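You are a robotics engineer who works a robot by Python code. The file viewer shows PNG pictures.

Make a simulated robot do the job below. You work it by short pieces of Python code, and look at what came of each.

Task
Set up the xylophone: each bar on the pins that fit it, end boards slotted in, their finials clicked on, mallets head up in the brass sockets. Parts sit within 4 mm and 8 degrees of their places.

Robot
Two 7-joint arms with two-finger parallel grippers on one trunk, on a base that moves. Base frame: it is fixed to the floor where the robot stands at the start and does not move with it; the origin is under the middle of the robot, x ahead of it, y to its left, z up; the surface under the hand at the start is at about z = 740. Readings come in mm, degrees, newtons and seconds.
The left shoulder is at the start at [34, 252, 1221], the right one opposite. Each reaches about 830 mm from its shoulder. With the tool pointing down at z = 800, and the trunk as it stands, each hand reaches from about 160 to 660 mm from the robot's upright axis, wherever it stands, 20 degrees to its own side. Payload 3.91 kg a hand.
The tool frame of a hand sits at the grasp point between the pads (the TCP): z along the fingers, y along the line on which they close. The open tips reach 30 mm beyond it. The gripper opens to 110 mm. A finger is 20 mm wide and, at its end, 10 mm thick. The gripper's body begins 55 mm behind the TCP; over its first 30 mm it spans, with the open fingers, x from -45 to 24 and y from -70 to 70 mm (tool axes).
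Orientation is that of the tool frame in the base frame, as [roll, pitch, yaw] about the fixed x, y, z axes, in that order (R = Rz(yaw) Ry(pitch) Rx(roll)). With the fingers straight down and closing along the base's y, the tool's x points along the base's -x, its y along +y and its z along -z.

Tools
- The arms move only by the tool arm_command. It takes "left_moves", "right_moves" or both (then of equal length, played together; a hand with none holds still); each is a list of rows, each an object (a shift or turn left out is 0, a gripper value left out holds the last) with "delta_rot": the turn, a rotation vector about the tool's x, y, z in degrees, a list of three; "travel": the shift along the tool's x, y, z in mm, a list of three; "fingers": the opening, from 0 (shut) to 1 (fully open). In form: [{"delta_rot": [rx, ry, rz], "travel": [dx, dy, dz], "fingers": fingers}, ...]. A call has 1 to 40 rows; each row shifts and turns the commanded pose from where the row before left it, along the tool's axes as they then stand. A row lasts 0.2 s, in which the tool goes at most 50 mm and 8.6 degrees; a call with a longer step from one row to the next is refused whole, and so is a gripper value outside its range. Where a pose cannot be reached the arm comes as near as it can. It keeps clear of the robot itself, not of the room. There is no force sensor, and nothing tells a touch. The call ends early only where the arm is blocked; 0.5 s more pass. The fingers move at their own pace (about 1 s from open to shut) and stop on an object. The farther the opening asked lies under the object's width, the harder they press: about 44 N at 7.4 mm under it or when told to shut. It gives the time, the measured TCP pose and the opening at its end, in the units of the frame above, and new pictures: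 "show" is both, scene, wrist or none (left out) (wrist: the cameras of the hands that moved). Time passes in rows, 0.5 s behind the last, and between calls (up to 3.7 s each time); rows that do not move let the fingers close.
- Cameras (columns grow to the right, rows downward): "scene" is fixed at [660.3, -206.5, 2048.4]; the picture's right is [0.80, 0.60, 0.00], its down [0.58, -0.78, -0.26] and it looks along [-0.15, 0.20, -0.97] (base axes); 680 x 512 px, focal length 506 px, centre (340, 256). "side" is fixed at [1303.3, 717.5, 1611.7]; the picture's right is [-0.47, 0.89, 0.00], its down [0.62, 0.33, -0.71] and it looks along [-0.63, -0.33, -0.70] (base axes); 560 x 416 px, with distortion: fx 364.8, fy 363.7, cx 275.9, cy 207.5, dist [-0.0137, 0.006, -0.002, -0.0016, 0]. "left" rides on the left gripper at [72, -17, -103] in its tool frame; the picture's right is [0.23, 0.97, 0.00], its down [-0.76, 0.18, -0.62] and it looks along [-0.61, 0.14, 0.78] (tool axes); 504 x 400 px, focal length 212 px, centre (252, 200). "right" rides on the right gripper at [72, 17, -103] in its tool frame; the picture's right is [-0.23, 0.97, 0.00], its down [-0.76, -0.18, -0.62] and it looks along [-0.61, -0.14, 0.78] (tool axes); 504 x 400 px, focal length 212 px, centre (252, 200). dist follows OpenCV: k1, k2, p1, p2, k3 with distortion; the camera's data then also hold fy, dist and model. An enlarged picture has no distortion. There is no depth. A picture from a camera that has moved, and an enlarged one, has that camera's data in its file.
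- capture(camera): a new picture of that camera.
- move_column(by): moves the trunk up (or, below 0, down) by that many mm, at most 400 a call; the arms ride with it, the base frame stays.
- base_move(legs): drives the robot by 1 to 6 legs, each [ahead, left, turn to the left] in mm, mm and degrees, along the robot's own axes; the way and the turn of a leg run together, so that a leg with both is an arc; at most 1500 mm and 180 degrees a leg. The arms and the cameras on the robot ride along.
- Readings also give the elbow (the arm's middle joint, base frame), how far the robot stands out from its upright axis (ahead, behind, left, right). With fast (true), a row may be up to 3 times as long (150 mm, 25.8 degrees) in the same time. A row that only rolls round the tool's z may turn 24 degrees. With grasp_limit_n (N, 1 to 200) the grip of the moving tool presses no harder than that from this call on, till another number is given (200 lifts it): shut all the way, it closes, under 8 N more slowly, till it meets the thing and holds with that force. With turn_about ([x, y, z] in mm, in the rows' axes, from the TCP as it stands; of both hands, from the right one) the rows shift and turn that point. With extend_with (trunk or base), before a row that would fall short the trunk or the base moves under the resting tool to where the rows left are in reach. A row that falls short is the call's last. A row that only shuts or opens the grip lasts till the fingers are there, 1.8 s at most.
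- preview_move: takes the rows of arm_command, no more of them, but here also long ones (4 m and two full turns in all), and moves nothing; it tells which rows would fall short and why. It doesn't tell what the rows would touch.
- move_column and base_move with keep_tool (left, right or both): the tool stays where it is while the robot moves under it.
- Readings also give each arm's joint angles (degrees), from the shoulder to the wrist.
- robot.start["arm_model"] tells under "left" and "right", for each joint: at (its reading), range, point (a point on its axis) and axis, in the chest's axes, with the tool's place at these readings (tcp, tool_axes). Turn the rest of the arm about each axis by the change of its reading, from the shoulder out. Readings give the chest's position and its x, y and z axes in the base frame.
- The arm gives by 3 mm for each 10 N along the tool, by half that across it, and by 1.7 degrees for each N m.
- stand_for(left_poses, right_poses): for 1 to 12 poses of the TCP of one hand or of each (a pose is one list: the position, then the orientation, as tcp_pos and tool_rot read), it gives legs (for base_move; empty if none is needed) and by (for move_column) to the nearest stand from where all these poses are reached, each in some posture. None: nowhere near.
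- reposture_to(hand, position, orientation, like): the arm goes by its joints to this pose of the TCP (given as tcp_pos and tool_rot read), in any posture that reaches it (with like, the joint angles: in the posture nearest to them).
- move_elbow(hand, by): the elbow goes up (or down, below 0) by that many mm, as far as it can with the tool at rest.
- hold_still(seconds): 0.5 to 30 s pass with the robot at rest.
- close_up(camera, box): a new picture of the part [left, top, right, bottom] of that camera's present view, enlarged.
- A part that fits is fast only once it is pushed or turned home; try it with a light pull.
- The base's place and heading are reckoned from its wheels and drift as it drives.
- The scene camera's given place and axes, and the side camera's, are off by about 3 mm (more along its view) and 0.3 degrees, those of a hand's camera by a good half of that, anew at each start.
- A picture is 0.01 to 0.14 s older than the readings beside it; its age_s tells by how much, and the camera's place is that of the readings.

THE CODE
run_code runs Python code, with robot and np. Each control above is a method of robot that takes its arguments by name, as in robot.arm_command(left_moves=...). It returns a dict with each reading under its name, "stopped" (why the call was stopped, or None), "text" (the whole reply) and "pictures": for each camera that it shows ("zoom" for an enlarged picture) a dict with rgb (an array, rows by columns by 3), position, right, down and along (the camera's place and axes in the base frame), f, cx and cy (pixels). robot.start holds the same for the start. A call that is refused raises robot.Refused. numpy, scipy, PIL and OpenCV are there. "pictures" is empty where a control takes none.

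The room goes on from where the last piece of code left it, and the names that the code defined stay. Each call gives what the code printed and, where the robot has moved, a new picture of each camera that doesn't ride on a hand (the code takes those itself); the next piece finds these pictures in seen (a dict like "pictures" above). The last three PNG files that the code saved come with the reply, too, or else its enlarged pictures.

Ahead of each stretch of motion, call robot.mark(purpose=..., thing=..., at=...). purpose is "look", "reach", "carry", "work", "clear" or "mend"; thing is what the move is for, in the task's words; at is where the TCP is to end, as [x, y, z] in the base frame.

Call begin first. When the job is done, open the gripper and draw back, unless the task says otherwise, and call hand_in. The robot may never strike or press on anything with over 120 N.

Request:
begin()

```text
The code runs in /workdir/runs/start0.
t: 0.0
left_tcp_pos: [339.8, 136.8, 1096.0]
left_tool_rot: [-180.0, 0.1, 179.9]
left_grip_width: 110.0
left_joint angles: [110.0, 39.6, -81.1, 128.6, 99.3, -96.9, 89.8]
left_elbow: [309.0, 443.4, 1242.6]
right_tcp_pos: [364.7, -232.1, 1116.6]
right_tool_rot: [180.0, 0.1, 180.0]
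right_grip_width: 109.8
right_joint angles: [94.4, 51.8, -59.2, 126.6, -82.9, 111.5, -105.8]
right_elbow: [258.2, -498.1, 1190.1]
trunk travel left (down, up): [-475.0, 39.0]
robot x, y, heading: [-1.8, 0.8, -0.2]
stands out: [410.0, 280.0, 508.0, 572.0]
chest position: [15.3, -1.5, 1226.8]
chest axes: [[0.9602, 0.0, -0.2792], [0.0, 1.0, 0.0], [0.2792, 0.0, 0.9602]]
at 0 s; pictures: scene, side
```

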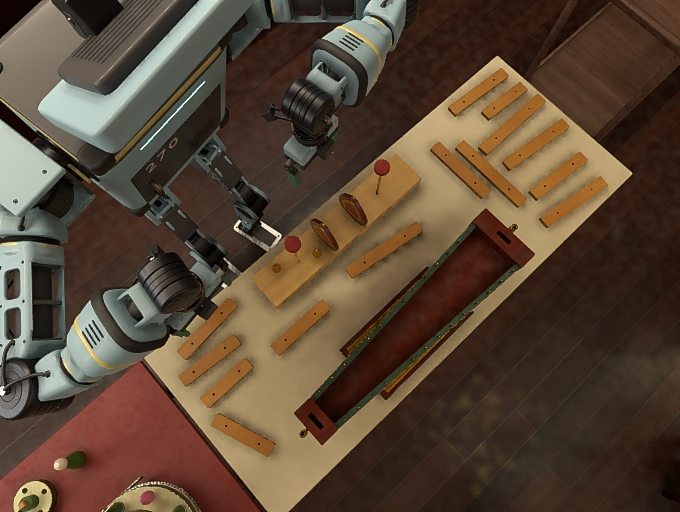

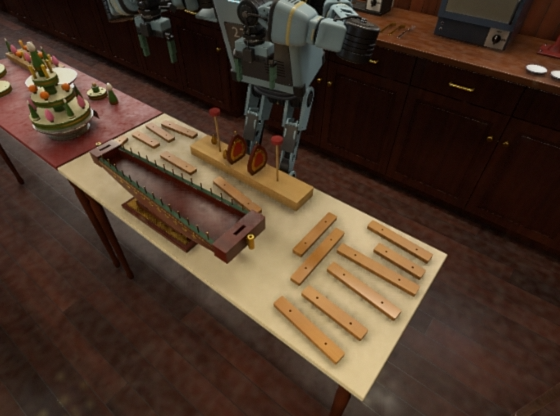

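```python
from PIL import Image
import json
print(robot.start.keys())
print(robot.start['arm_model'])
for k,v in robot.start['pictures'].items():
    print(k,{a:(b if a!='rgb' else b.shape) for a,b in v.items()})
def save(p,name):
    Image.fromarray(np.asarray(p['rgb']).astype(np.uint8)).save(name)
r=robot.close_up(camera='scene',box=[240,140,440,320]); z1=r['pictures']['zoom']; save(z1,'z1.png')
print({a:(b if a!='rgb' else b.shape) for a,b in z1.items()})
r=robot.close_up(camera='scene',box=[280,190,560,460]); z2=r['pictures']['zoom']; save(z2,'z2.png')
r=robot.close_up(camera='side',box=[80,90,330,280]); z3=r['pictures']['zoom']; save(z3,'z3.png')
print(r['text'])
```

```text
dict_keys(['stopped', 'text', 't', 'left_tcp_pos', 'left_tool_rot', 'left_grip_width', 'left_joint angles', 'left_elbow', 'right_tcp_pos', 'right_tool_rot', 'right_grip_width', 'right_joint angles', 'right_elbow', 'trunk travel left (down, up)', 'robot x, y, heading', 'stands out', 'chest position', 'chest axes', 'pictures', 'arm_model'])
{'left': {'at': [109.97, 39.56, -81.13, 128.56, 99.33, -96.95, 89.8], 'range': [[-66.0, 170.0], [-23.0, 147.0], [-147.0, 147.0], [2.0, 144.0], [-164.0, 164.0], [-115.0, 115.0], [-172.0, 172.0]], 'point': [[20.0, 182.0, 0.0], [20.0, 252.0, 0.0], [92.4, 315.6, 26.3], [277.3, 441.1, 98.4], [301.4, 344.2, 122.8], [295.1, 136.8, 147.3], [310.4, 136.8, 94.5]], 'axis': [[0.0, -1.0, 0.0], [-0.3414, 0.0, 0.9399], [-0.7247, -0.6368, -0.2633], [0.4296, -0.1189, -0.8951], [0.0304, 0.9926, -0.1172], [-0.9602, -0.0035, -0.2793], [-0.2793, 0.0001, 0.9602]], 'slides': [False, False, False, False, False, False, False], 'tcp': [348.1, 136.8, -35.1], 'tool_axes': [[-0.9602, 0.0, -0.2793], [0.0, 1.0, -0.0001], [0.2793, -0.0001, -0.9602]]}, 'right': {'at': [94.44, 51.85, -59.21, 126.62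, -82.86, 111.5, -105.81], 'range': [[-66.0, 170.0], [-23.0, 147.0], [-147.0, 147.0], [2.0, 144.0], [-164.0, 164.0], [-115.0, 115.0], [-172.0, 172.0]], 'point': [[20.0, -182.0, 0.0], [20.0, -252.0, 0.0], [81.5, -330.5, 4.8], [244.0, -497.8, 32.8], [284.1, -419.2, 85.6], [313.6, -232.3, 174.0], [328.9, -232.3, 121.2]], 'axis': [[0.0, -1.0, 0.0], [0.0774, 0.0, -0.997], [0.6159, -0.7864, 0.0478], [-0.4678, -0.3162, 0.8253], [0.1413, 0.895, 0.4231], [-0.9238, 0.2728, -0.2685], [0.2792, 0.0003, -0.9602]], 'slides': [False, False, False, False, False, False, False], 'tcp': [366.6, -232.2, -8.5], 'tool_axes': [[-0.9602, 0.0003, -0.2792], [0.0002, 1.0, 0.0004], [0.2792, 0.0003, -0.9602]]}}
scene {'position': array([ 660.3, -206.5, 2048.4]), 'right': array([0.8024, 0.5968, 0.    ]), 'down': array([ 0.577 , -0.7758, -0.2553]), 'along': array([-0.1524,  0.2049, -0.9669]), 'f': 506.5, 'cx': 340.0, 'cy': 256.0, 'age_s': 0.123, 'rgb': (512, 680, 3)}
right {'position': array([ 289.8, -215.1, 1218.7]), 'right': array([ 2.287e-01,  9.735e-01, -3.000e-04]), 'down': array([ 0.7621, -0.1788,  0.6223]), 'along': array([ 0.6057, -0.1426, -0.7828]), 'f': 212.3, 'cx': 252.0, 'cy': 200.0, 'age_s': 0.133, 'rgb': (400, 504, 3)}
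left {'position': array([ 266.6,  120.3, 1199.3]), 'right': array([-0.2273,  0.9738, -0.0017]), 'down': array([0.7616, 0.1788, 0.6228]), 'along': array([ 0.6068,  0.1404, -0.7823]), 'f': 212.3, 'cx': 252.0, 'cy': 200.0, 'age_s': 0.129, 'rgb': (400, 504, 3)}
side {'position': array([1303.3,  717.5, 1611.7]), 'right': array([-0.4656,  0.885 ,  0.    ]), 'down': array([ 0.622 ,  0.3273, -0.7113]), 'along': array([-0.6295, -0.3312, -0.7029]), 'f': 364.8, 'cx': 275.9, 'cy': 207.5, 'fy': 363.7, 'dist': array([-0.0137,  0.006 , -0.002 , -0.0016,  0.    ]), 'model': 'radial', 'age_s': 0.129, 'rgb': (416, 560, 3)}
{'position': array([ 660.3, -206.5, 2048.4]), 'right': array([0.8024, 0.5968, 0.    ]), 'down': array([ 0.577 , -0.7758, -0.2553]), 'along': array([-0.1524,  0.2049, -0.9669]), 'f': 1440.6, 'cx': 340.0, 'cy': 330.0, 'age_s': 0.123, 'rgb': (512, 680, 3)}
2.17 times; it has an f, cx and cy of its own
at 0 s; pictures: z1.png, z2.png, z3.png
```

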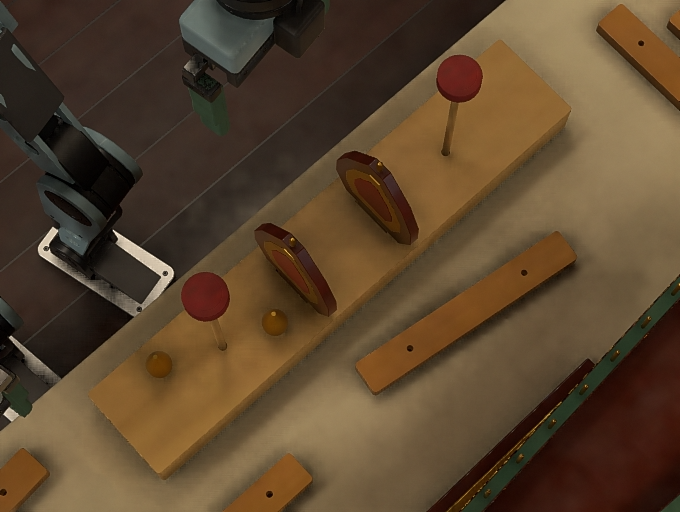

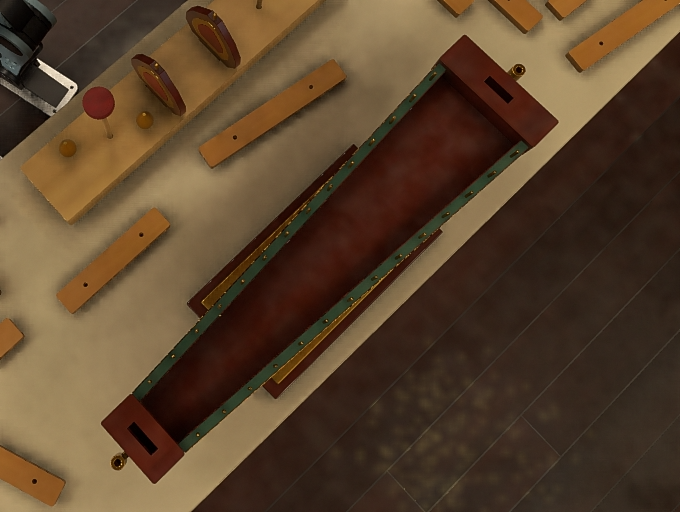

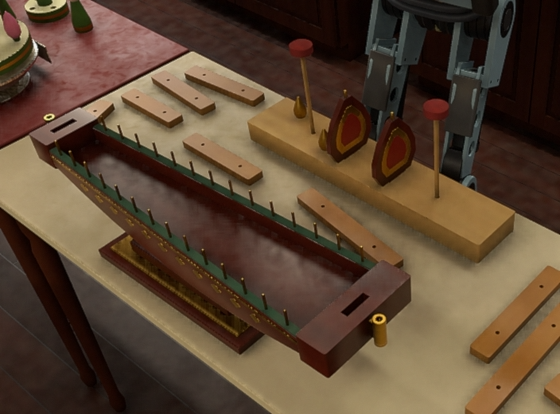

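```python
for c in ['left','right']:
    p=robot.capture(camera=c)['pictures'][c]; save(p,c+'.png')
r=robot.close_up(camera='side',box=[195,100,295,185]); z=r['pictures']['zoom']; save(z,'z3.png')
```

```text
at 0 s; pictures: left.png, right.png, z3.png
```

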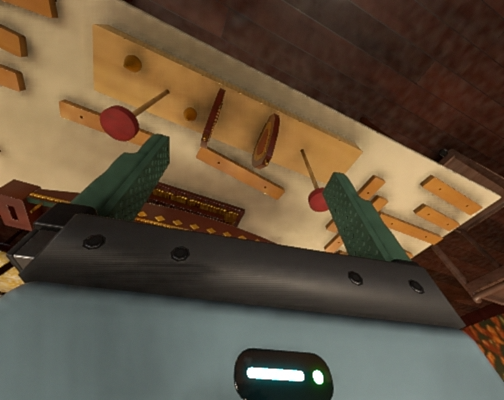

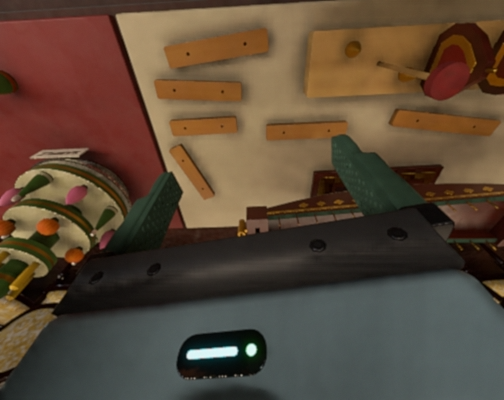

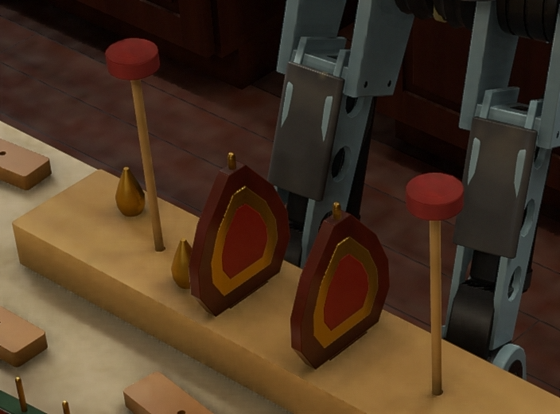

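```python
import cv2
from scipy.spatial.transform import Rotation as Rot
def ray(p,u,v):
    if 'dist' in p and p.get('dist') is not None and np.any(p['dist']):
        K=np.array([[p['f'],0,p['cx']],[0,p.get('fy',p['f']),p['cy']],[0,0,1]])
        x,y=cv2.undistortPoints(np.array([[[u,v]]],float),K,np.array(p['dist'],float))[0,0]
    else:
        x=(u-p['cx'])/p['f']; y=(v-p['cy'])/p.get('fy',p['f'])
    d=np.array(p['right'])*x+np.array(p['down'])*y+np.array(p['along'])
    return np.array(p['position'],float),d/np.linalg.norm(d)
def onz(p,u,v,z):
    o,d=ray(p,u,v); return o+d*(z-o[2])/d[2]
def proj(p,X):
    d=np.asarray(X,float)-np.array(p['position'])
    x=d@np.array(p['right']);y=d@np.array(p['down']);z=d@np.array(p['along'])
    return np.stack([p['cx']+p['f']*x/z,p['cy']+p.get('fy',p['f'])*y/z],-1)
def tri(obs):
    A=np.zeros((3,3));b=np.zeros(3);rs=[]
    for p,u,v in obs:
        o,d=ray(p,u,v);M=np.eye(3)-np.outer(d,d);A+=M;b+=M@o;rs.append((o,M))
    X=np.linalg.solve(A,b)
    return X,[float(np.linalg.norm(M@(X-o))) for o,M in rs]
def zoom(cam,box,name=None):
    z=robot.close_up(camera=cam,box=[float(b) for b in box])['pictures']['zoom']
    if name: save(z,name)
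    return z
def zoomat(cam,X,k=6,name=None):
    p=robot.capture(camera=cam)['pictures'][cam]
    H,W=p['rgb'].shape[:2]
    u,v=proj(p,X); w=W/k/2;h=H/k/2
    u=min(max(u,w),W-w); v=min(max(v,h),H-h)
    return zoom(cam,[u-w,v-h,u+w,v+h],name)
sA=zoom('scene',[425,195,538,280],'a.png')
sB=zoom('scene',[285,365,398,450],'b.png')
dA=zoom('side',[185,195,278,264],'c.png')
for z in (sA,sB,dA): print({a:(b if a!='rgb' else b.shape) for a,b in z.items()})
```

```text
{'position': array([ 660.3, -206.5, 2048.4]), 'right': array([0.8024, 0.5968, 0.    ]), 'down': array([ 0.577 , -0.7758, -0.2553]), 'along': array([-0.1524,  0.2049, -0.9669]), 'f': 3047.7, 'cx': -511.5, 'cy': 367.3, 'age_s': 0.123, 'rgb': (512, 680, 3)}
{'position': array([ 660.3, -206.5, 2048.4]), 'right': array([0.8024, 0.5968, 0.    ]), 'down': array([ 0.577 , -0.7758, -0.2553]), 'along': array([-0.1524,  0.2049, -0.9669]), 'f': 3047.7, 'cx': 331.0, 'cy': -655.7, 'age_s': 0.123, 'rgb': (512, 680, 3)}
{'position': array([1303.3,  717.5, 1611.7]), 'right': array([-0.4656,  0.885 ,  0.    ]), 'down': array([ 0.622 ,  0.3273, -0.7113]), 'along': array([-0.6295, -0.3312, -0.7029]), 'f': 2175.3, 'cx': 544.7, 'cy': 74.8, 'age_s': 0.129, 'rgb': (414, 560, 3)}
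at 0 s; pictures: a.png, b.png, c.png
```

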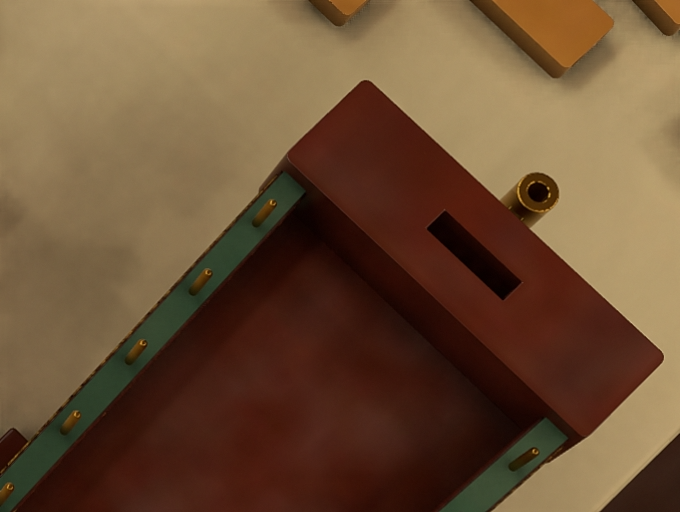

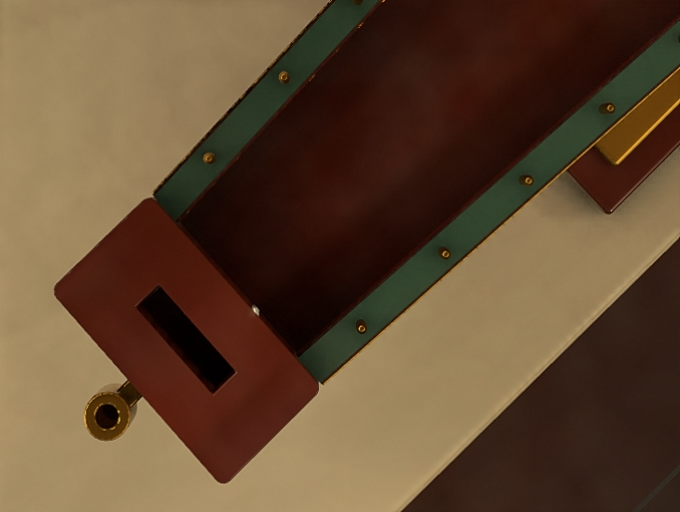

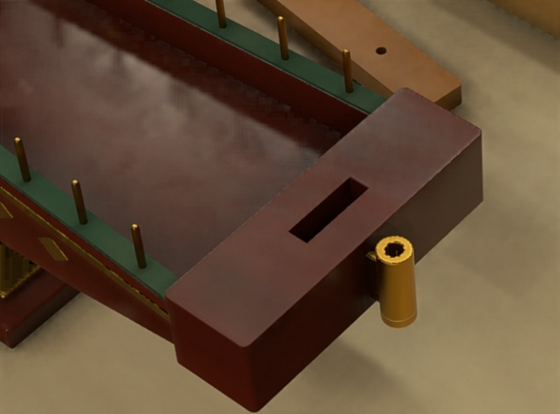

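```python
def mosaic(cam,region,k=6):
    p=robot.capture(camera=cam)['pictures'][cam]
    H,W=p['rgb'].shape[:2]
    l,t,r_,b=region
    F=p['f']*k
    M=dict(position=p['position'],right=p['right'],down=p['down'],along=p['along'],f=F,cx=(p['cx']-l)*k,cy=(p['cy']-t)*k)
    out=np.zeros((int((b-t)*k),int((r_-l)*k),3),np.float32); wt=np.zeros(out.shape[:2],np.float32)
    w=W/k;h=H/k
    nx=max(1,int(np.ceil((r_-l-w)/(w*0.88)))+1); ny=max(1,int(np.ceil((b-t-h)/(h*0.88)))+1)
    for x0 in np.linspace(l,max(l,r_-w),nx):
        for y0 in np.linspace(t,max(t,b-h),ny):
            x0_=min(x0,W-w);y0_=min(y0,H-h)
            z=zoom(cam,[x0_,y0_,x0_+w,y0_+h])
            s=F/z['f']
            A=np.array([[s,0,M['cx']-s*z['cx']],[0,s,M['cy']-s*z['cy']]])
            im=z['rgb'].astype(np.float32); hh,ww=im.shape[:2]
            yy,xx=np.mgrid[0:hh,0:ww]; m=np.minimum(np.minimum(xx,ww-1-xx),np.minimum(yy,hh-1-yy)).astype(np.float32); m=np.clip(m-1,0,30)+1e-4
            wi=cv2.warpAffine(im,A,out.shape[1::-1],flags=cv2.INTER_CUBIC,borderMode=cv2.BORDER_REPLICATE); wm=cv2.warpAffine(m,A,out.shape[1::-1])
            out+=wi*wm[...,None]; wt+=wm
    M['rgb']=np.clip(out/np.maximum(wt,1e-9)[...,None],0,255).astype(np.uint8)
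    return M
import time;t0=time.time()
S=mosaic('scene',[140,50,640,512]); D=mosaic('side',[50,95,455,400])
print(time.time()-t0,S['rgb'].shape,D['rgb'].shape)
import pickle; pickle.dump((S,D),open('SD0.pkl','wb'))
def crop(M,box,name,k=1,gain=1.0,grid=None):
    l,t,r_,b=[int(x) for x in box]
    l=max(l,0);t=max(t,0)
    im=M['rgb'][t:b,l:r_].astype(np.float32)
    if gain!=1: im=255*(im/255)**(1/gain)
    im=cv2.resize(np.clip(im,0,255).astype(np.uint8),None,fx=k,fy=k,interpolation=cv2.INTER_CUBIC if k>=1 else cv2.INTER_AREA)
    Image.fromarray(im).save(name); return im
crop(S,[0,0,3000,2772],'a.png',0.45,1.3);crop(D,[0,0,2430,1830],'b.png',0.55,1.3);
```

```text
49.92301034927368 (2772, 3000, 3) (1830, 2430, 3)
at 0 s; pictures: a.png, b.png
```

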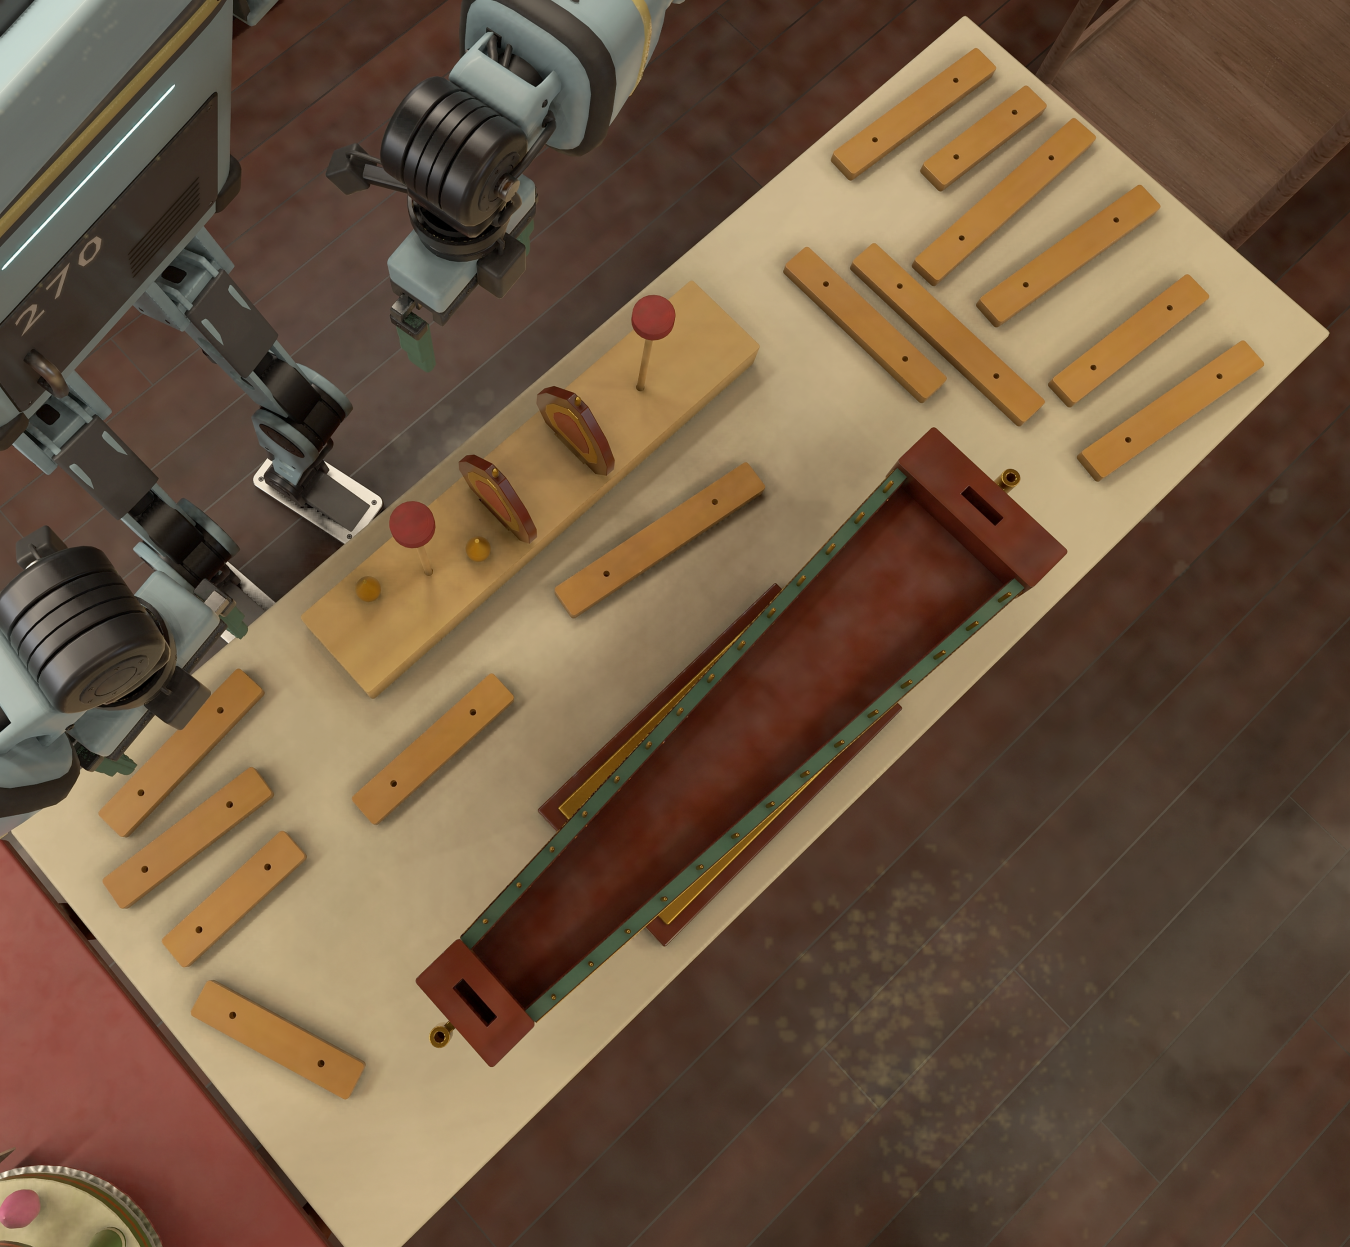

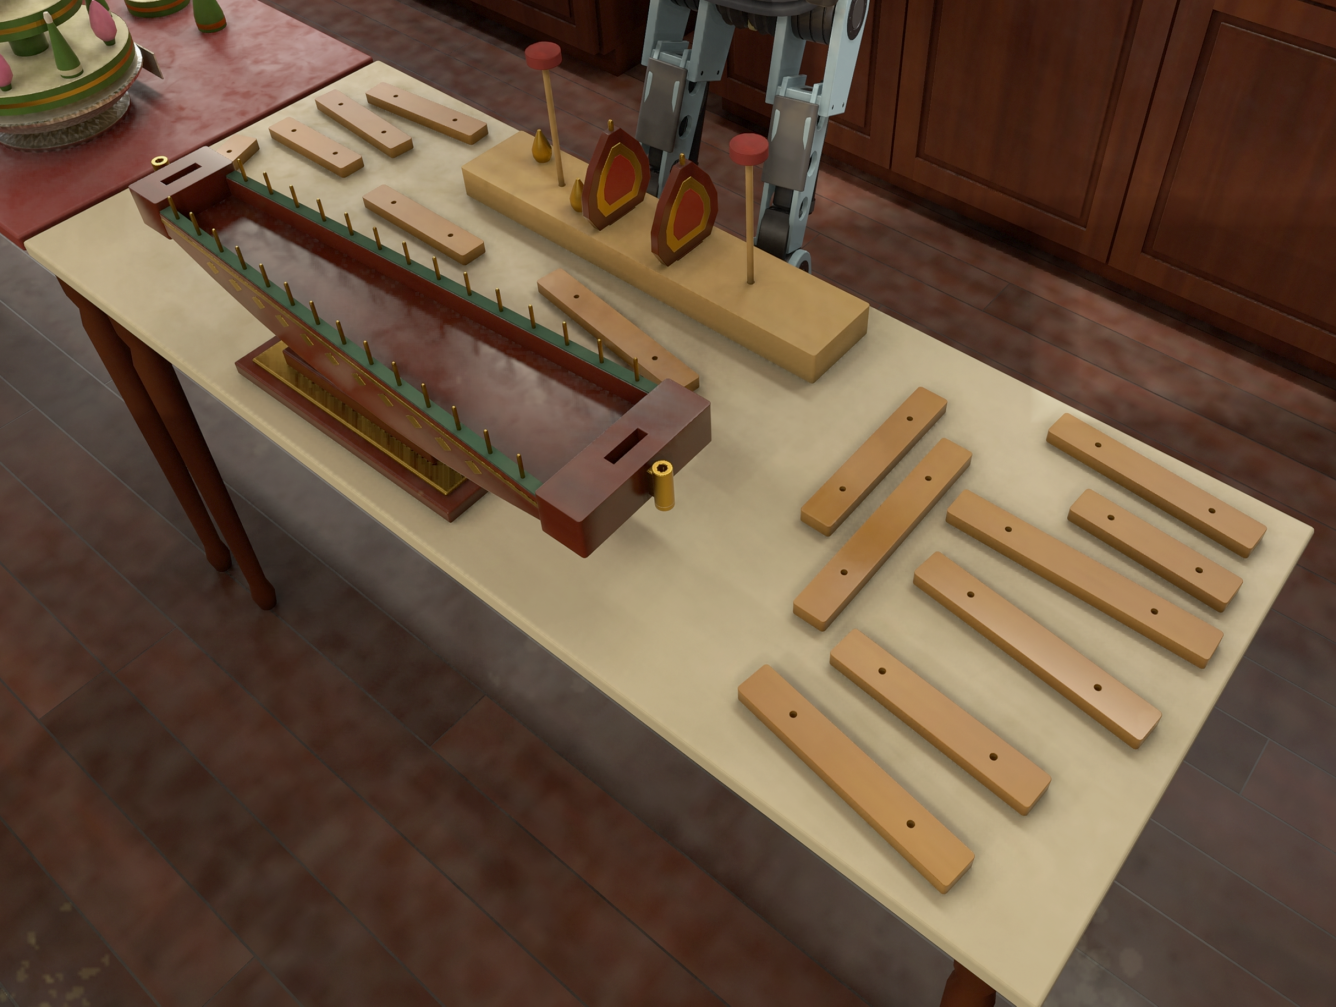

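```python
hs={ # scene (0.45 scale), side (0.55 scale)
'A':[(875,140),(955,80),(1098,445),(1212,511)],
'B':[(956,157),(1014,112),(1111,517),(1199,570)],
'C':[(961,238),(1051,158),(1008,529),(1154,611)],
'D':[(1025,285),(1116,220),(970,594),(1097,687)],
'E':[(1093,367),(1169,308),(882,671),(993,757)],
'F':[(1128,440),(1219,376),(793,714),(910,824)],
'G':[(899,286),(996,376),(928,478),(844,572)],
'H':[(826,284),(905,359),(909,418),(842,489)],
'I':[(606,574),(715,502),(576,297),(654,358)],
'J':[(393,784),(473,712),(394,202),(450,235)],
'K':[(141,793),(220,710),(395,96),(455,120)],
'L':[(145,869),(229,804),(340,104),(381,137)],
'M':[(199,930),(267,867),(293,130),(331,153)],
'N':[(232,1015),(321,1063),(233,150),None]}
def darkblob(M,u,v,R=14,show=False):
    for it in range(2):
        l=int(round(u))-R;t=int(round(v))-R
        g=M['rgb'][t:t+2*R+1,l:l+2*R+1,0].astype(float)
        bg=np.median(np.r_[g[0],g[-1],g[:,0],g[:,-1]]); lo=np.percentile(g,2)
        th=lo+(bg-lo)*0.75
        w=np.clip((bg*0.92-g)/(bg*0.92-(lo+(bg-lo)*0.45)),0,1)
        n,lab=cv2.connectedComponents((w>0.1).astype(np.uint8))
        i=lab[np.unravel_index(np.argmin(cv2.GaussianBlur(g,(0,0),1.5)),g.shape)]
        w=w*(lab==i)
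        yy,xx=np.mgrid[0:2*R+1,0:2*R+1]
        u=l+(w*xx).sum()/w.sum();v=t+(w*yy).sum()/w.sum()
    return u,v,2*np.sqrt(w.sum()/np.pi)
HO={}
for k,v in hs.items():
    out=[]
    for i in range(2):
        a=darkblob(S,v[i][0]/.45,v[i][1]/.45)
        b=darkblob(D,v[i+2][0]/.55,v[i+2][1]/.55,R=11) if v[i+2] else None
        HO[k,i]=(a[:2],b[:2] if b else None)
        if b:
            X,e=tri([(S,*a[:2]),(D,*b[:2])]); out.append(X); print(k,i,X.round(1),np.round(e,2),round(a[2]*np.dot(X-S['position'],S['along'])/S['f'],2))
    P=[onz(S,*HO[k,i][0],755) for i in range(2)]
    print('   spacing',np.linalg.norm(P[0]-P[1]).round(1))
```

```text
A 0 [465.5 655.2 749. ] [3.41 3.41] 5.92
A 1 [495.9 769.3 748.3] [3.78 3.78] 5.8
   spacing 116.5
B 0 [546.2 690.2 748.4] [3.47 3.47] 6.05
B 1 [567.7 774.1 747.9] [3.73 3.73] 5.9
   spacing 85.4
C 0 [601.8 612.3 748.2] [3.17 3.17] 5.97
C 1 [628.  750.4 747.7] [3.61 3.61] 5.82
   spacing 138.7
D 0 [683.7 606.8 747.7] [3.08 3.08] 5.97
D 1 [721.  728.4 746.9] [3.49 3.49] 5.9
   spacing 125.4
E 0 [787.6 569.  747.1] [2.89 2.89] 6.05
E 1 [816.8 674.3 746.4] [3.25 3.25] 5.97
   spacing 107.7
F 0 [856.  522.  746.8] [2.57 2.57] 6.12
F 1 [895.8 638.2 745.9] [2.95 2.95] 6.02
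   spacing 121.0
G 0 [579.7 526.7 748.6] [2.91 2.91] 5.97
G 1 [713.  501.2 747.9] [2.69 2.69] 6.01
   spacing 135.0
H 0 [517.  482.6 749.1] [2.83 2.83] 6.01
H 1 [628.3 461.2 748.6] [2.65 2.65] 6.06
   spacing 112.7
I 0 [516.9  94.4 750.6] [1.77 1.77] 6.16
I 1 [559.8 218.5 749.9] [2.04 2.04] 6.19
   spacing 130.5
J 0 [ 476.1 -190.2  751.6] [1.27 1.27] 6.32
J 1 [494.9 -92.2 751.4] [1.37 1.37] 6.27
   spacing 99.5
K 0 [ 291.6 -338.5  752.2] [1.07 1.07] 6.47
K 1 [ 301.  -234.4  751.9] [1.26 1.26] 6.36
   spacing 104.2
L 0 [ 340.5 -389.5  752.1] [0.95 0.95] 6.47
L 1 [ 365.2 -297.3  752. ] [1.09 1.09] 6.42
   spacing 95.3
M 0 [ 415.7 -400.8  752. ] [0.88 0.88] 6.48
M 1 [ 430.1 -320.1  751.9] [1.05 1.05] 6.39
   spacing 81.8
N 0 [ 488.2 -439.6  752. ] [0.74 0.74] 6.51
   spacing 90.8
at 0 s; pictures: none, as the robot has not moved
```

```python
crop(S,[1500,900,2420,1720],'a.png',1.4,1.5);crop(S,[900,1550,1820,2400],'b.png',1.4,1.5);crop(D,[220,240,1340,1020],'c.png',1.25,1.4);
```

```text
at 0 s; pictures: a.png, b.png, c.png
```

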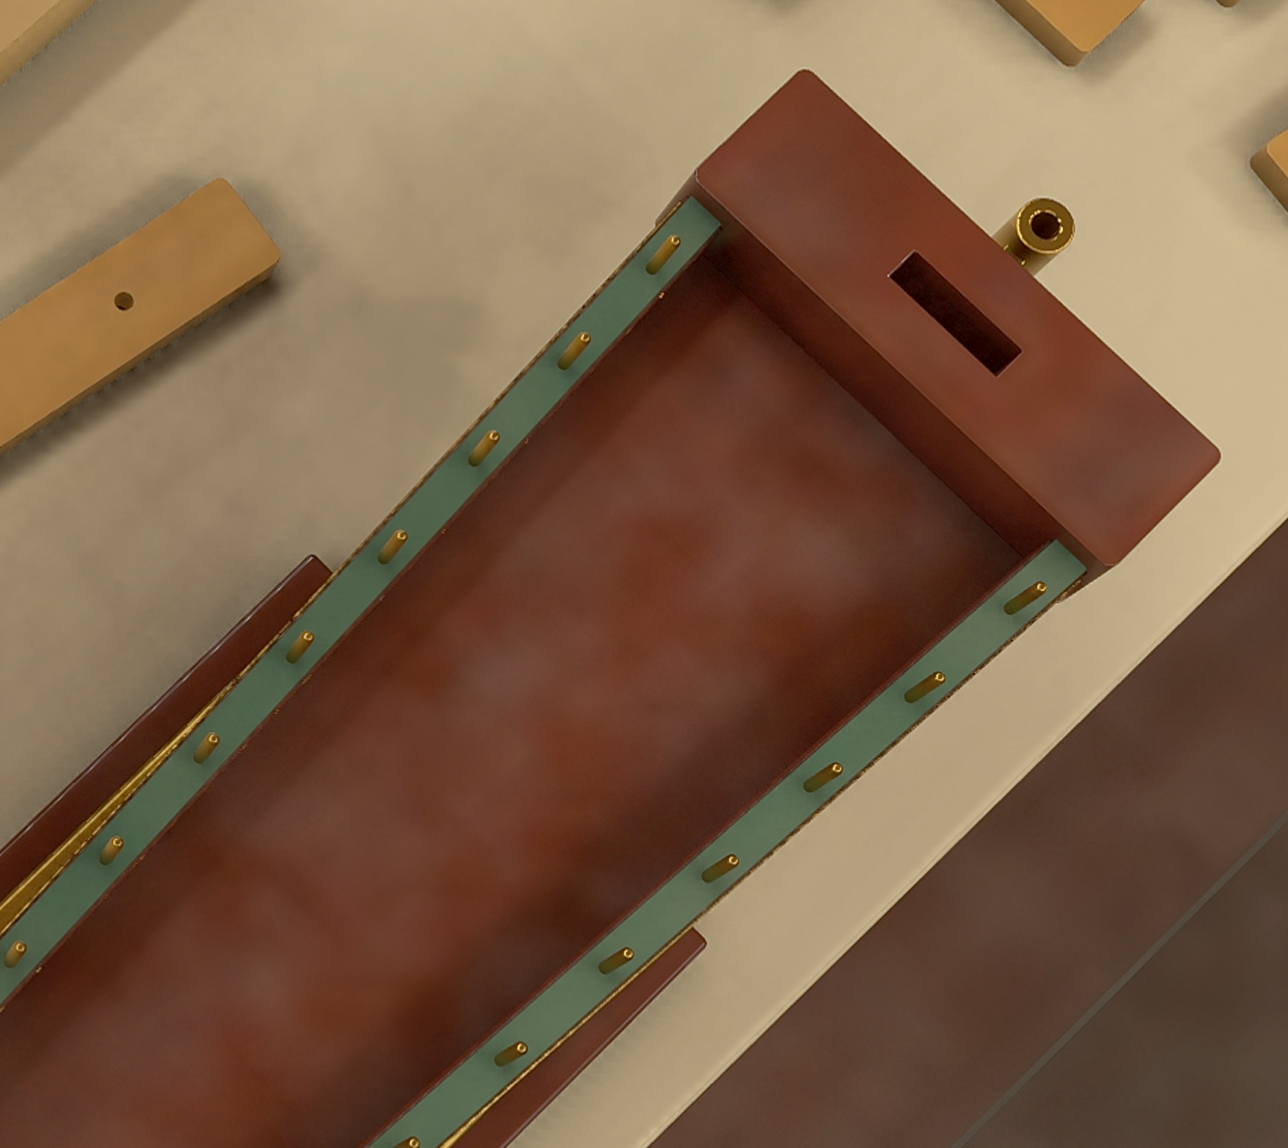

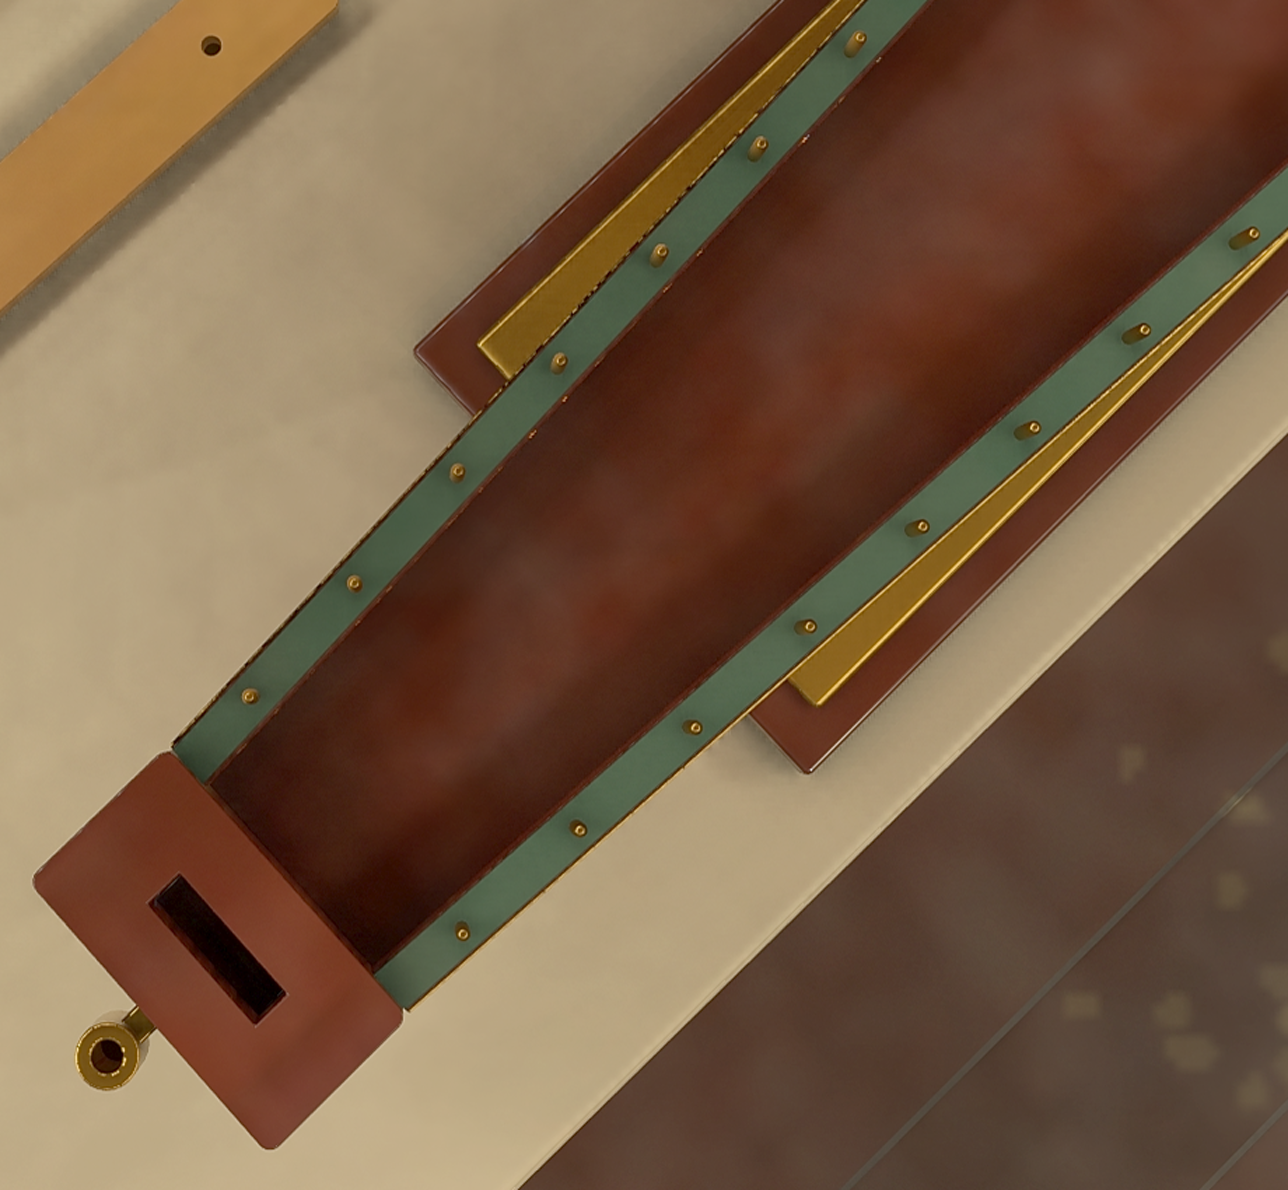

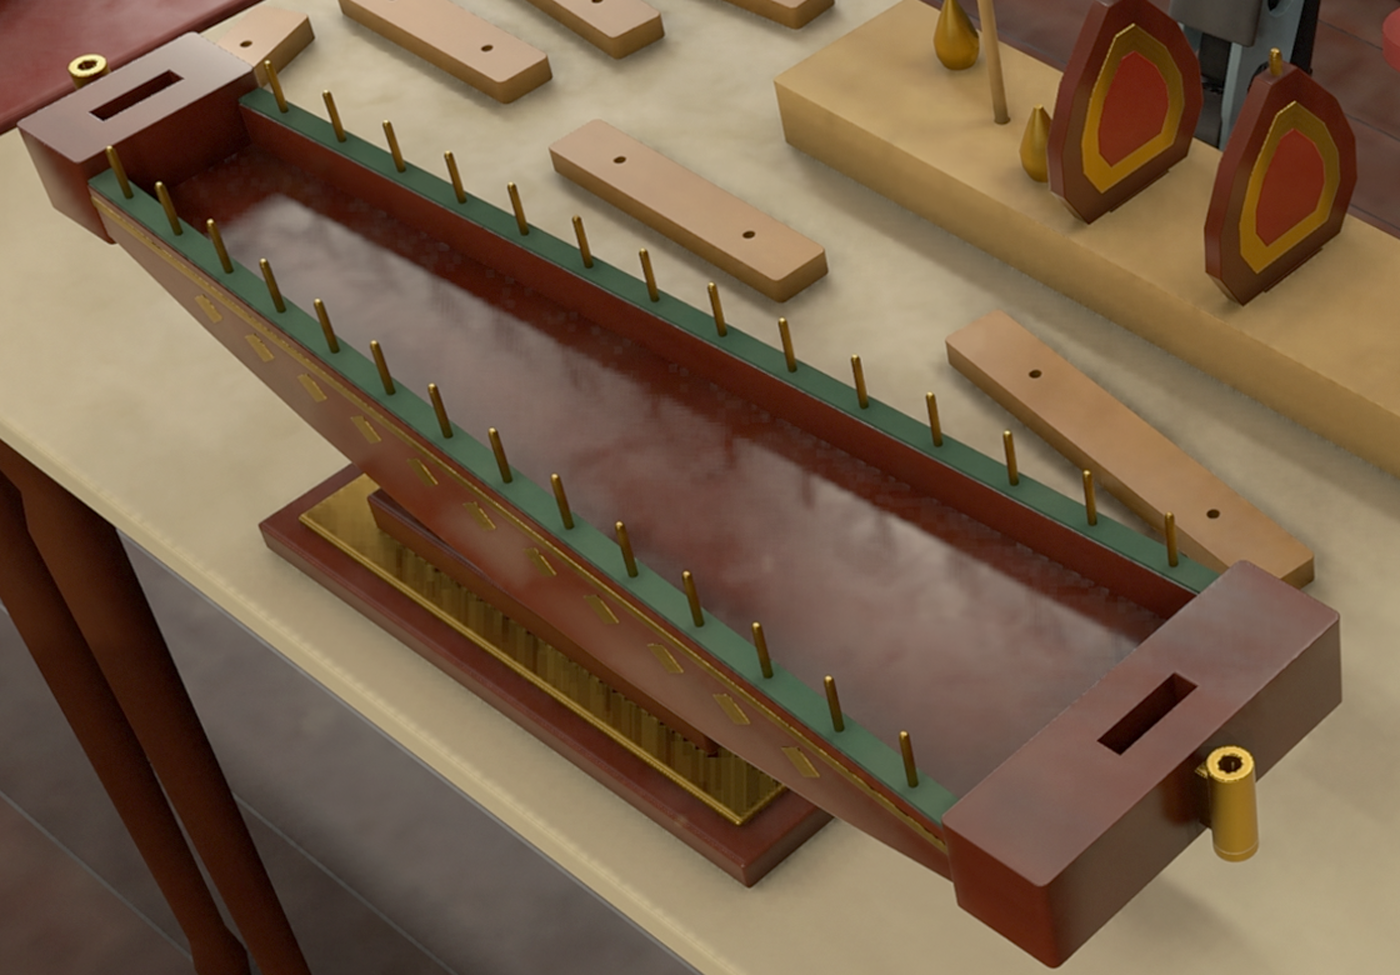

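```python
R0=mosaic('right',[130,5,504,240],k=4); L0=mosaic('left',[0,0,504,260],k=4)
crop(R0,[0,0,1496,940],'a.png',0.9,1.3);crop(L0,[0,0,2016,1040],'b.png',0.7,1.3);
print(R0['position'],L0['position'])
```

```text
[ 289.8 -215.1 1218.7] [ 266.6  120.3 1199.3]
at 0 s; pictures: a.png, b.png
```

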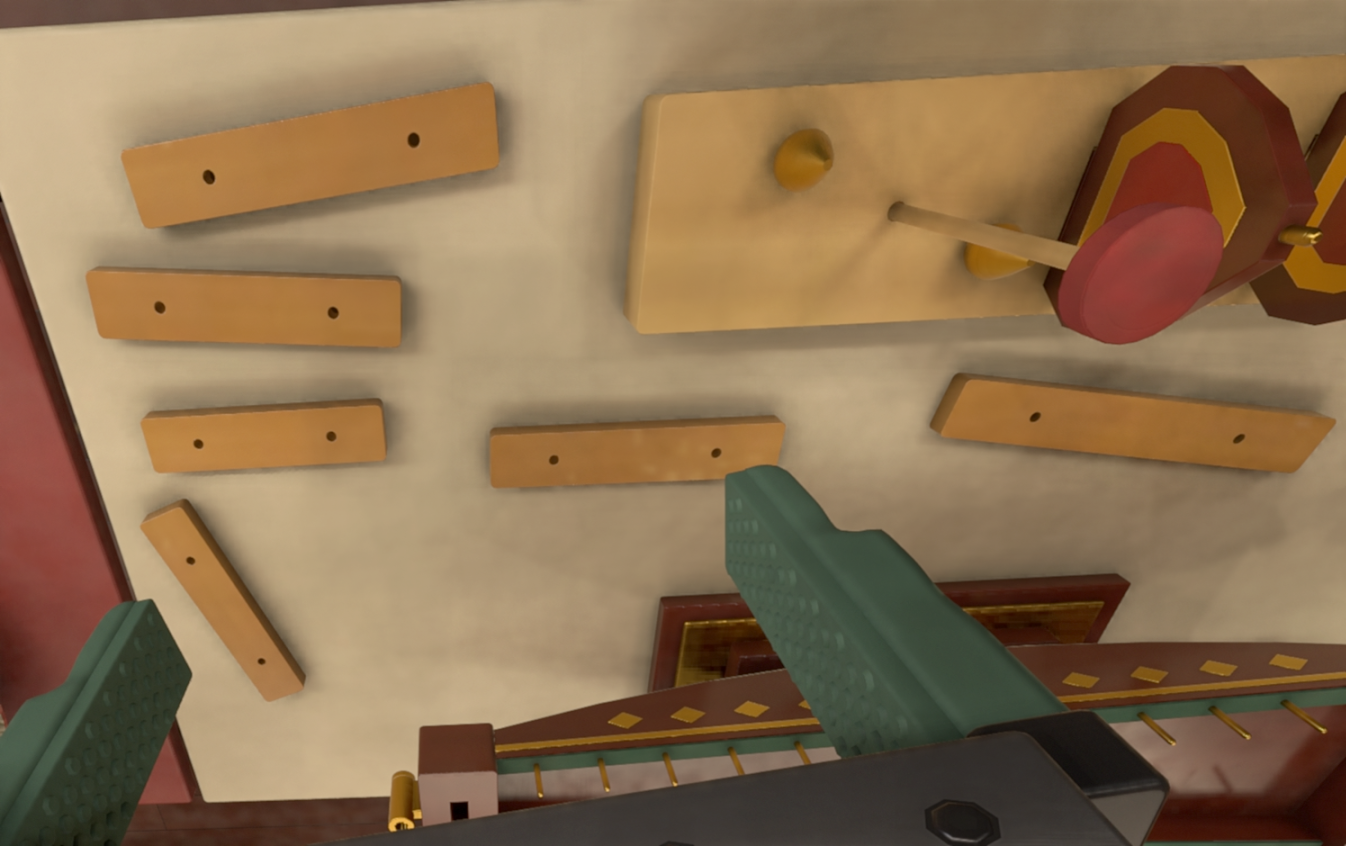

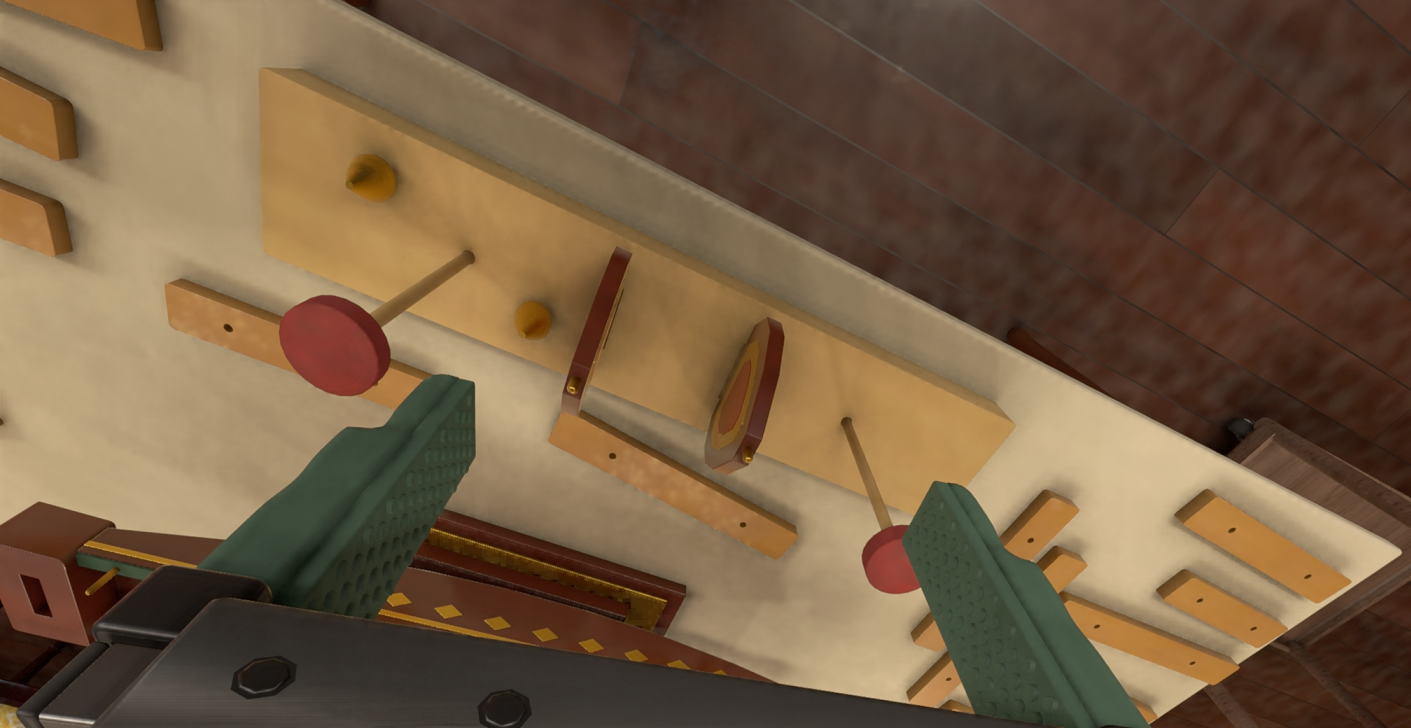

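```python
from scipy.optimize import least_squares
def uncrop(o,k,p): return (o[0]+(p[0]+.5)/k-.5,o[1]+(p[1]+.5)/k-.5)
oa,ob,oc=(1500,900),(900,1550),(220,240)
Sp={}
for i,p in {13:(676,241),12:(586,337),11:(494,435),10:(401,535),9:(308,637),8:(213,738),7:(118,842)}.items(): Sp[i,0]=uncrop(oa,1.4,p)
for i,p in {6:(860,37),5:(762,144),4:(662,251),3:(560,360),2:(458,470),1:(354,582),0:(250,696)}.items(): Sp[i,0]=uncrop(ob,1.4,p)
for i,p in {13:(1041,588),12:(939,677),11:(837,768),10:(733,860),9:(628,953),8:(522,1048)}.items(): Sp[i,1]=uncrop(oa,1.4,p)
for i,p in {7:(1253,233),6:(1144,330),5:(1035,428),4:(923,526),3:(810,626),2:(696,727),1:(580,830),0:(463,934)}.items(): Sp[i,1]=uncrop(ob,1.4,p)
nt=[(267,62),(327,91),(388,122),(448,152),(512,184),(576,217),(644,250),(713,283),(784,319),(855,356),(931,393),(1008,432),(1087,472),(1169,514)]
nb=[(283,110),(341,139),(401,170),(462,201),(523,233),(588,266),(654,299),(722,334),(792,370),(864,406),(937,444),(1014,483),(1092,523),(1173,564)]
ft=[(110,147),(160,183),(210,220),(264,260),(318,300),(374,342),(432,385),(492,430),(556,475),(620,523),(687,573),(757,624),(829,677),(904,733)]
fb=[(128,195),(177,233),(228,270),(280,310),(334,350),(390,392),(447,435),(507,480),(569,526),(632,574),(699,624),(768,675),(839,729),(912,785)]
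Dp={};Db={}
for i in range(14):
    Dp[i,0]=uncrop(oc,1.25,nt[i]);Dp[i,1]=uncrop(oc,1.25,ft[i]);Db[i,0]=uncrop(oc,1.25,nb[i]);Db[i,1]=uncrop(oc,1.25,fb[i])
Rh={('K',0):(209,176),('K',1):(413,140),('L',0):(159,307),('L',1):(333,312),('M',0):(198,443),('M',1):(331,436),('N',0):(190,560),('N',1):(261,661),('J',0):(553,459),('J',1):(716,452),('I',0):(1035,416),('I',1):(1238,438)}
Lh={('J',0):(228,327),('I',0):(612,455),('I',1):(743,524),('H',0):(1031,540),('A',0):(1232,530),('A',1):(1308,576),('B',0):(1200,600),('B',1):(1253,628),('C',0):(1096,626),('C',1):(1192,663),('G',1):(948,679)}
Rh={k:darkblob(R0,*uncrop((0,0),.9,p),R=13)[:2] for k,p in Rh.items()}
Lh={k:darkblob(L0,*uncrop((0,0),.7,p),R=11)[:2] for k,p in Lh.items()}
Rp={(0,0):(540,796),(1,0):(606,791),(2,0):(673,785),(9,0):(1173,743),(10,0):(1248,737),(11,0):(1325,731)}
Rp={k:uncrop((0,0),.9,p) for k,p in Rp.items()}
Lp={(0,0):uncrop((0,0),.7,(87,593))}
order=['M','B','N','L','J','K','E','H','A','F','D','I','G','C']; IDX={k:i for i,k in enumerate(order)}
def adj(p,d):
    q=dict(p); B=np.array([p['right'],p['down'],p['along']],float).T
    U,_,Vt=np.linalg.svd(B);B=U@Vt
    B2=B@Rot.from_rotvec(np.radians(d[3:6])).as_matrix()
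    q['position']=np.array(p['position'])+B@d[:3]; q['right'],q['down'],q['along']=B2.T
    return q
def pinpos(xy,i,s,z=None):
    x,y,yaw,zt,pitch,s0,ds=xy[:7]
    a=np.radians(yaw); ex=np.array([np.cos(a),np.sin(a),0]);ey=np.array([-np.sin(a),np.cos(a),0])
    return np.array([x,y,zt if z is None else z])+ey*pitch*(i-6.5)+ex*(s-.5)*(s0+ds*i)
def holepos(b,k,s,xy,zt):
    a=np.radians(b[2]); return np.array([b[0],b[1],zt])+np.array([np.cos(a),np.sin(a),0])*(s-.5)*(xy[5]+xy[6]*IDX[k])
b0=[]
for k in order:
    P=[onz(S,*HO[k,i][0],752) for i in range(2)]; c=(P[0]+P[1])/2;d=P[1]-P[0]; b0+=[c[0],c[1],np.degrees(np.arctan2(d[1],d[0]))]
x0=np.r_[np.zeros(24),[690,0,-7,880,42,82,4.45,860],752,b0]
def res(x,det=False):
    cs=[adj(c,x[6*i:6*i+6]) for i,c in enumerate((S,D,R0,L0))]; xy=x[24:32]; zt=x[32]; B=x[33:].reshape(-1,3)
    r=[];n=[]
    for (k,s),(a,b) in HO.items():
        X=holepos(B[IDX[k]],k,s,xy,zt); r+=list((proj(cs[0],X)-a)/.5)
        if b: r+=list((proj(cs[1],X)-b)/.5)
    n.append(len(r))
    for c,H in ((cs[2],Rh),(cs[3],Lh)):
        for (k,s),a in H.items(): r+=list((proj(c,holepos(B[IDX[k]],k,s,xy,zt))-a)/.7)
    n.append(len(r))
    for c,H,sg in ((cs[0],Sp,.8),(cs[1],Dp,1.2),(cs[2],Rp,2),(cs[3],Lp,2)):
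        for (i,s),a in H.items(): r+=list((proj(c,pinpos(xy,i,s))-a)/sg)
    for (i,s),a in Db.items(): r+=list((proj(cs[1],pinpos(xy,i,s,xy[7]))-a)/1.5)
    n.append(len(r))
    r+=list(x[:24]/np.array([3,3,6,.3,.3,.3]*2+[2,2,3,.2,.2,.2]*2))
    if det: return np.array(r),n,cs
    return np.array(r)
sol=least_squares(res,x0); r,n,cs=res(sol.x,True)
np.set_printoptions(suppress=True,precision=2,linewidth=150)
print(sol.x[:24].reshape(4,6));print(sol.x[24:33]);print([np.sqrt(np.mean(q**2)).round(2) for q in np.split(r,n)])
for k,b in zip(order,sol.x[33:].reshape(-1,3)): print(IDX[k],k,b)
cov=np.linalg.inv(sol.jac.T@sol.jac);print(np.sqrt(np.diag(cov))[24:33])
```

```text
[[-1.49 -1.27 -3.75  0.14  0.23 -0.23]
 [ 0.09 -0.47 -0.93  0.    0.   -0.09]
 [ 0.87  1.25 -0.84  0.04 -0.01  0.08]
 [-0.6  -1.3   2.96 -0.04  0.02  0.08]]
[712.61  18.53  -9.9  892.56  40.05  81.86   4.48 865.74 755.52]
[np.float64(0.21), np.float64(0.14), np.float64(0.48), np.float64(0.45)]
0 M [ 426.1  -355.85   79.98]
1 B [558.27 734.68  75.72]
2 N [ 536.22 -426.74   10.02]
3 L [ 356.11 -339.02   75.09]
4 J [ 488.26 -136.81   79.22]
5 K [ 299.53 -282.38   84.98]
6 E [803.71 624.91  74.52]
7 H [574.5  475.3  -10.69]
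8 A [482.02 714.78  75.12]
9 F [877.36 583.73  71.1 ]
10 D [703.9  670.5   73.01]
11 I [540.65 160.52  71.01]
12 G [648.13 517.38 -10.66]
13 C [616.35 684.15  79.34]
[1.66 1.27 0.09 1.86 0.12 0.27 0.02 1.91 2.11]
at 0 s; pictures: none, as the robot has not moved
```

```python
Sc,Dc,Rc,Lc=cs; XY=sol.x[24:32].copy(); ZT=sol.x[32]; BARS={k:b.copy() for k,b in zip(order,sol.x[33:].reshape(-1,3))}; CAL=sol.x[:24].reshape(4,6).copy()
def rectify(M,c,yaw,z,w,h,ppm=4,name=None,gain=1.3,marks=True):
    a=np.radians(yaw); ex=np.array([np.cos(a),np.sin(a),0]);ey=np.array([-np.sin(a),np.cos(a),0])
    uu,vv=np.meshgrid((np.arange(int(w*ppm))+.5)/ppm-w/2,(np.arange(int(h*ppm))+.5)/ppm-h/2)
    X=np.array([c[0],c[1],z])+uu[...,None]*ex-vv[...,None]*ey
    q=proj(M,X).astype(np.float32)
    im=cv2.remap(M['rgb'],q[...,0],q[...,1],cv2.INTER_CUBIC)
    im=(255*(im/255.)**(1/gain)).astype(np.uint8)
    if name: Image.fromarray(im).save(name)
    return im
for k in ['M','J','K','I','F']:
    b=BARS[k]; im=rectify(Sc,b,b[2],ZT,280,60,4).astype(float)
    pr=(im[:,480:640,0]-im[:,480:640,2]).mean(1); g=np.gradient(cv2.GaussianBlur(pr[:,None],(0,0),1)[:,0])
    pl=(im[80:100,:,0]-im[80:100,:,2]).mean(0); gl=np.gradient(cv2.GaussianBlur(pl[:,None],(0,0),1)[:,0])
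    print(k,(np.argmax(g)+.5)/4-30,(np.argmin(g)+.5)/4-30,(np.argmax(gl)+.5)/4-140,(np.argmin(gl)+.5)/4-140)
crop(D,[820,40,1440,560],'a.png',2.2,1.4);crop(S,[740,620,1540,1380],'b.png',1.7,1.4);crop(D,[1300,1150,1850,1650],'c.png',2,1.3);
```

```text
M -16.875 18.875 -72.875 73.375
J -16.875 17.125 -88.875 89.125
K -16.875 17.375 -92.875 93.375
I -16.875 17.375 -116.625 117.125
F -17.125 17.125 -108.375 108.875
at 0 s; pictures: a.png, b.png, c.png
```

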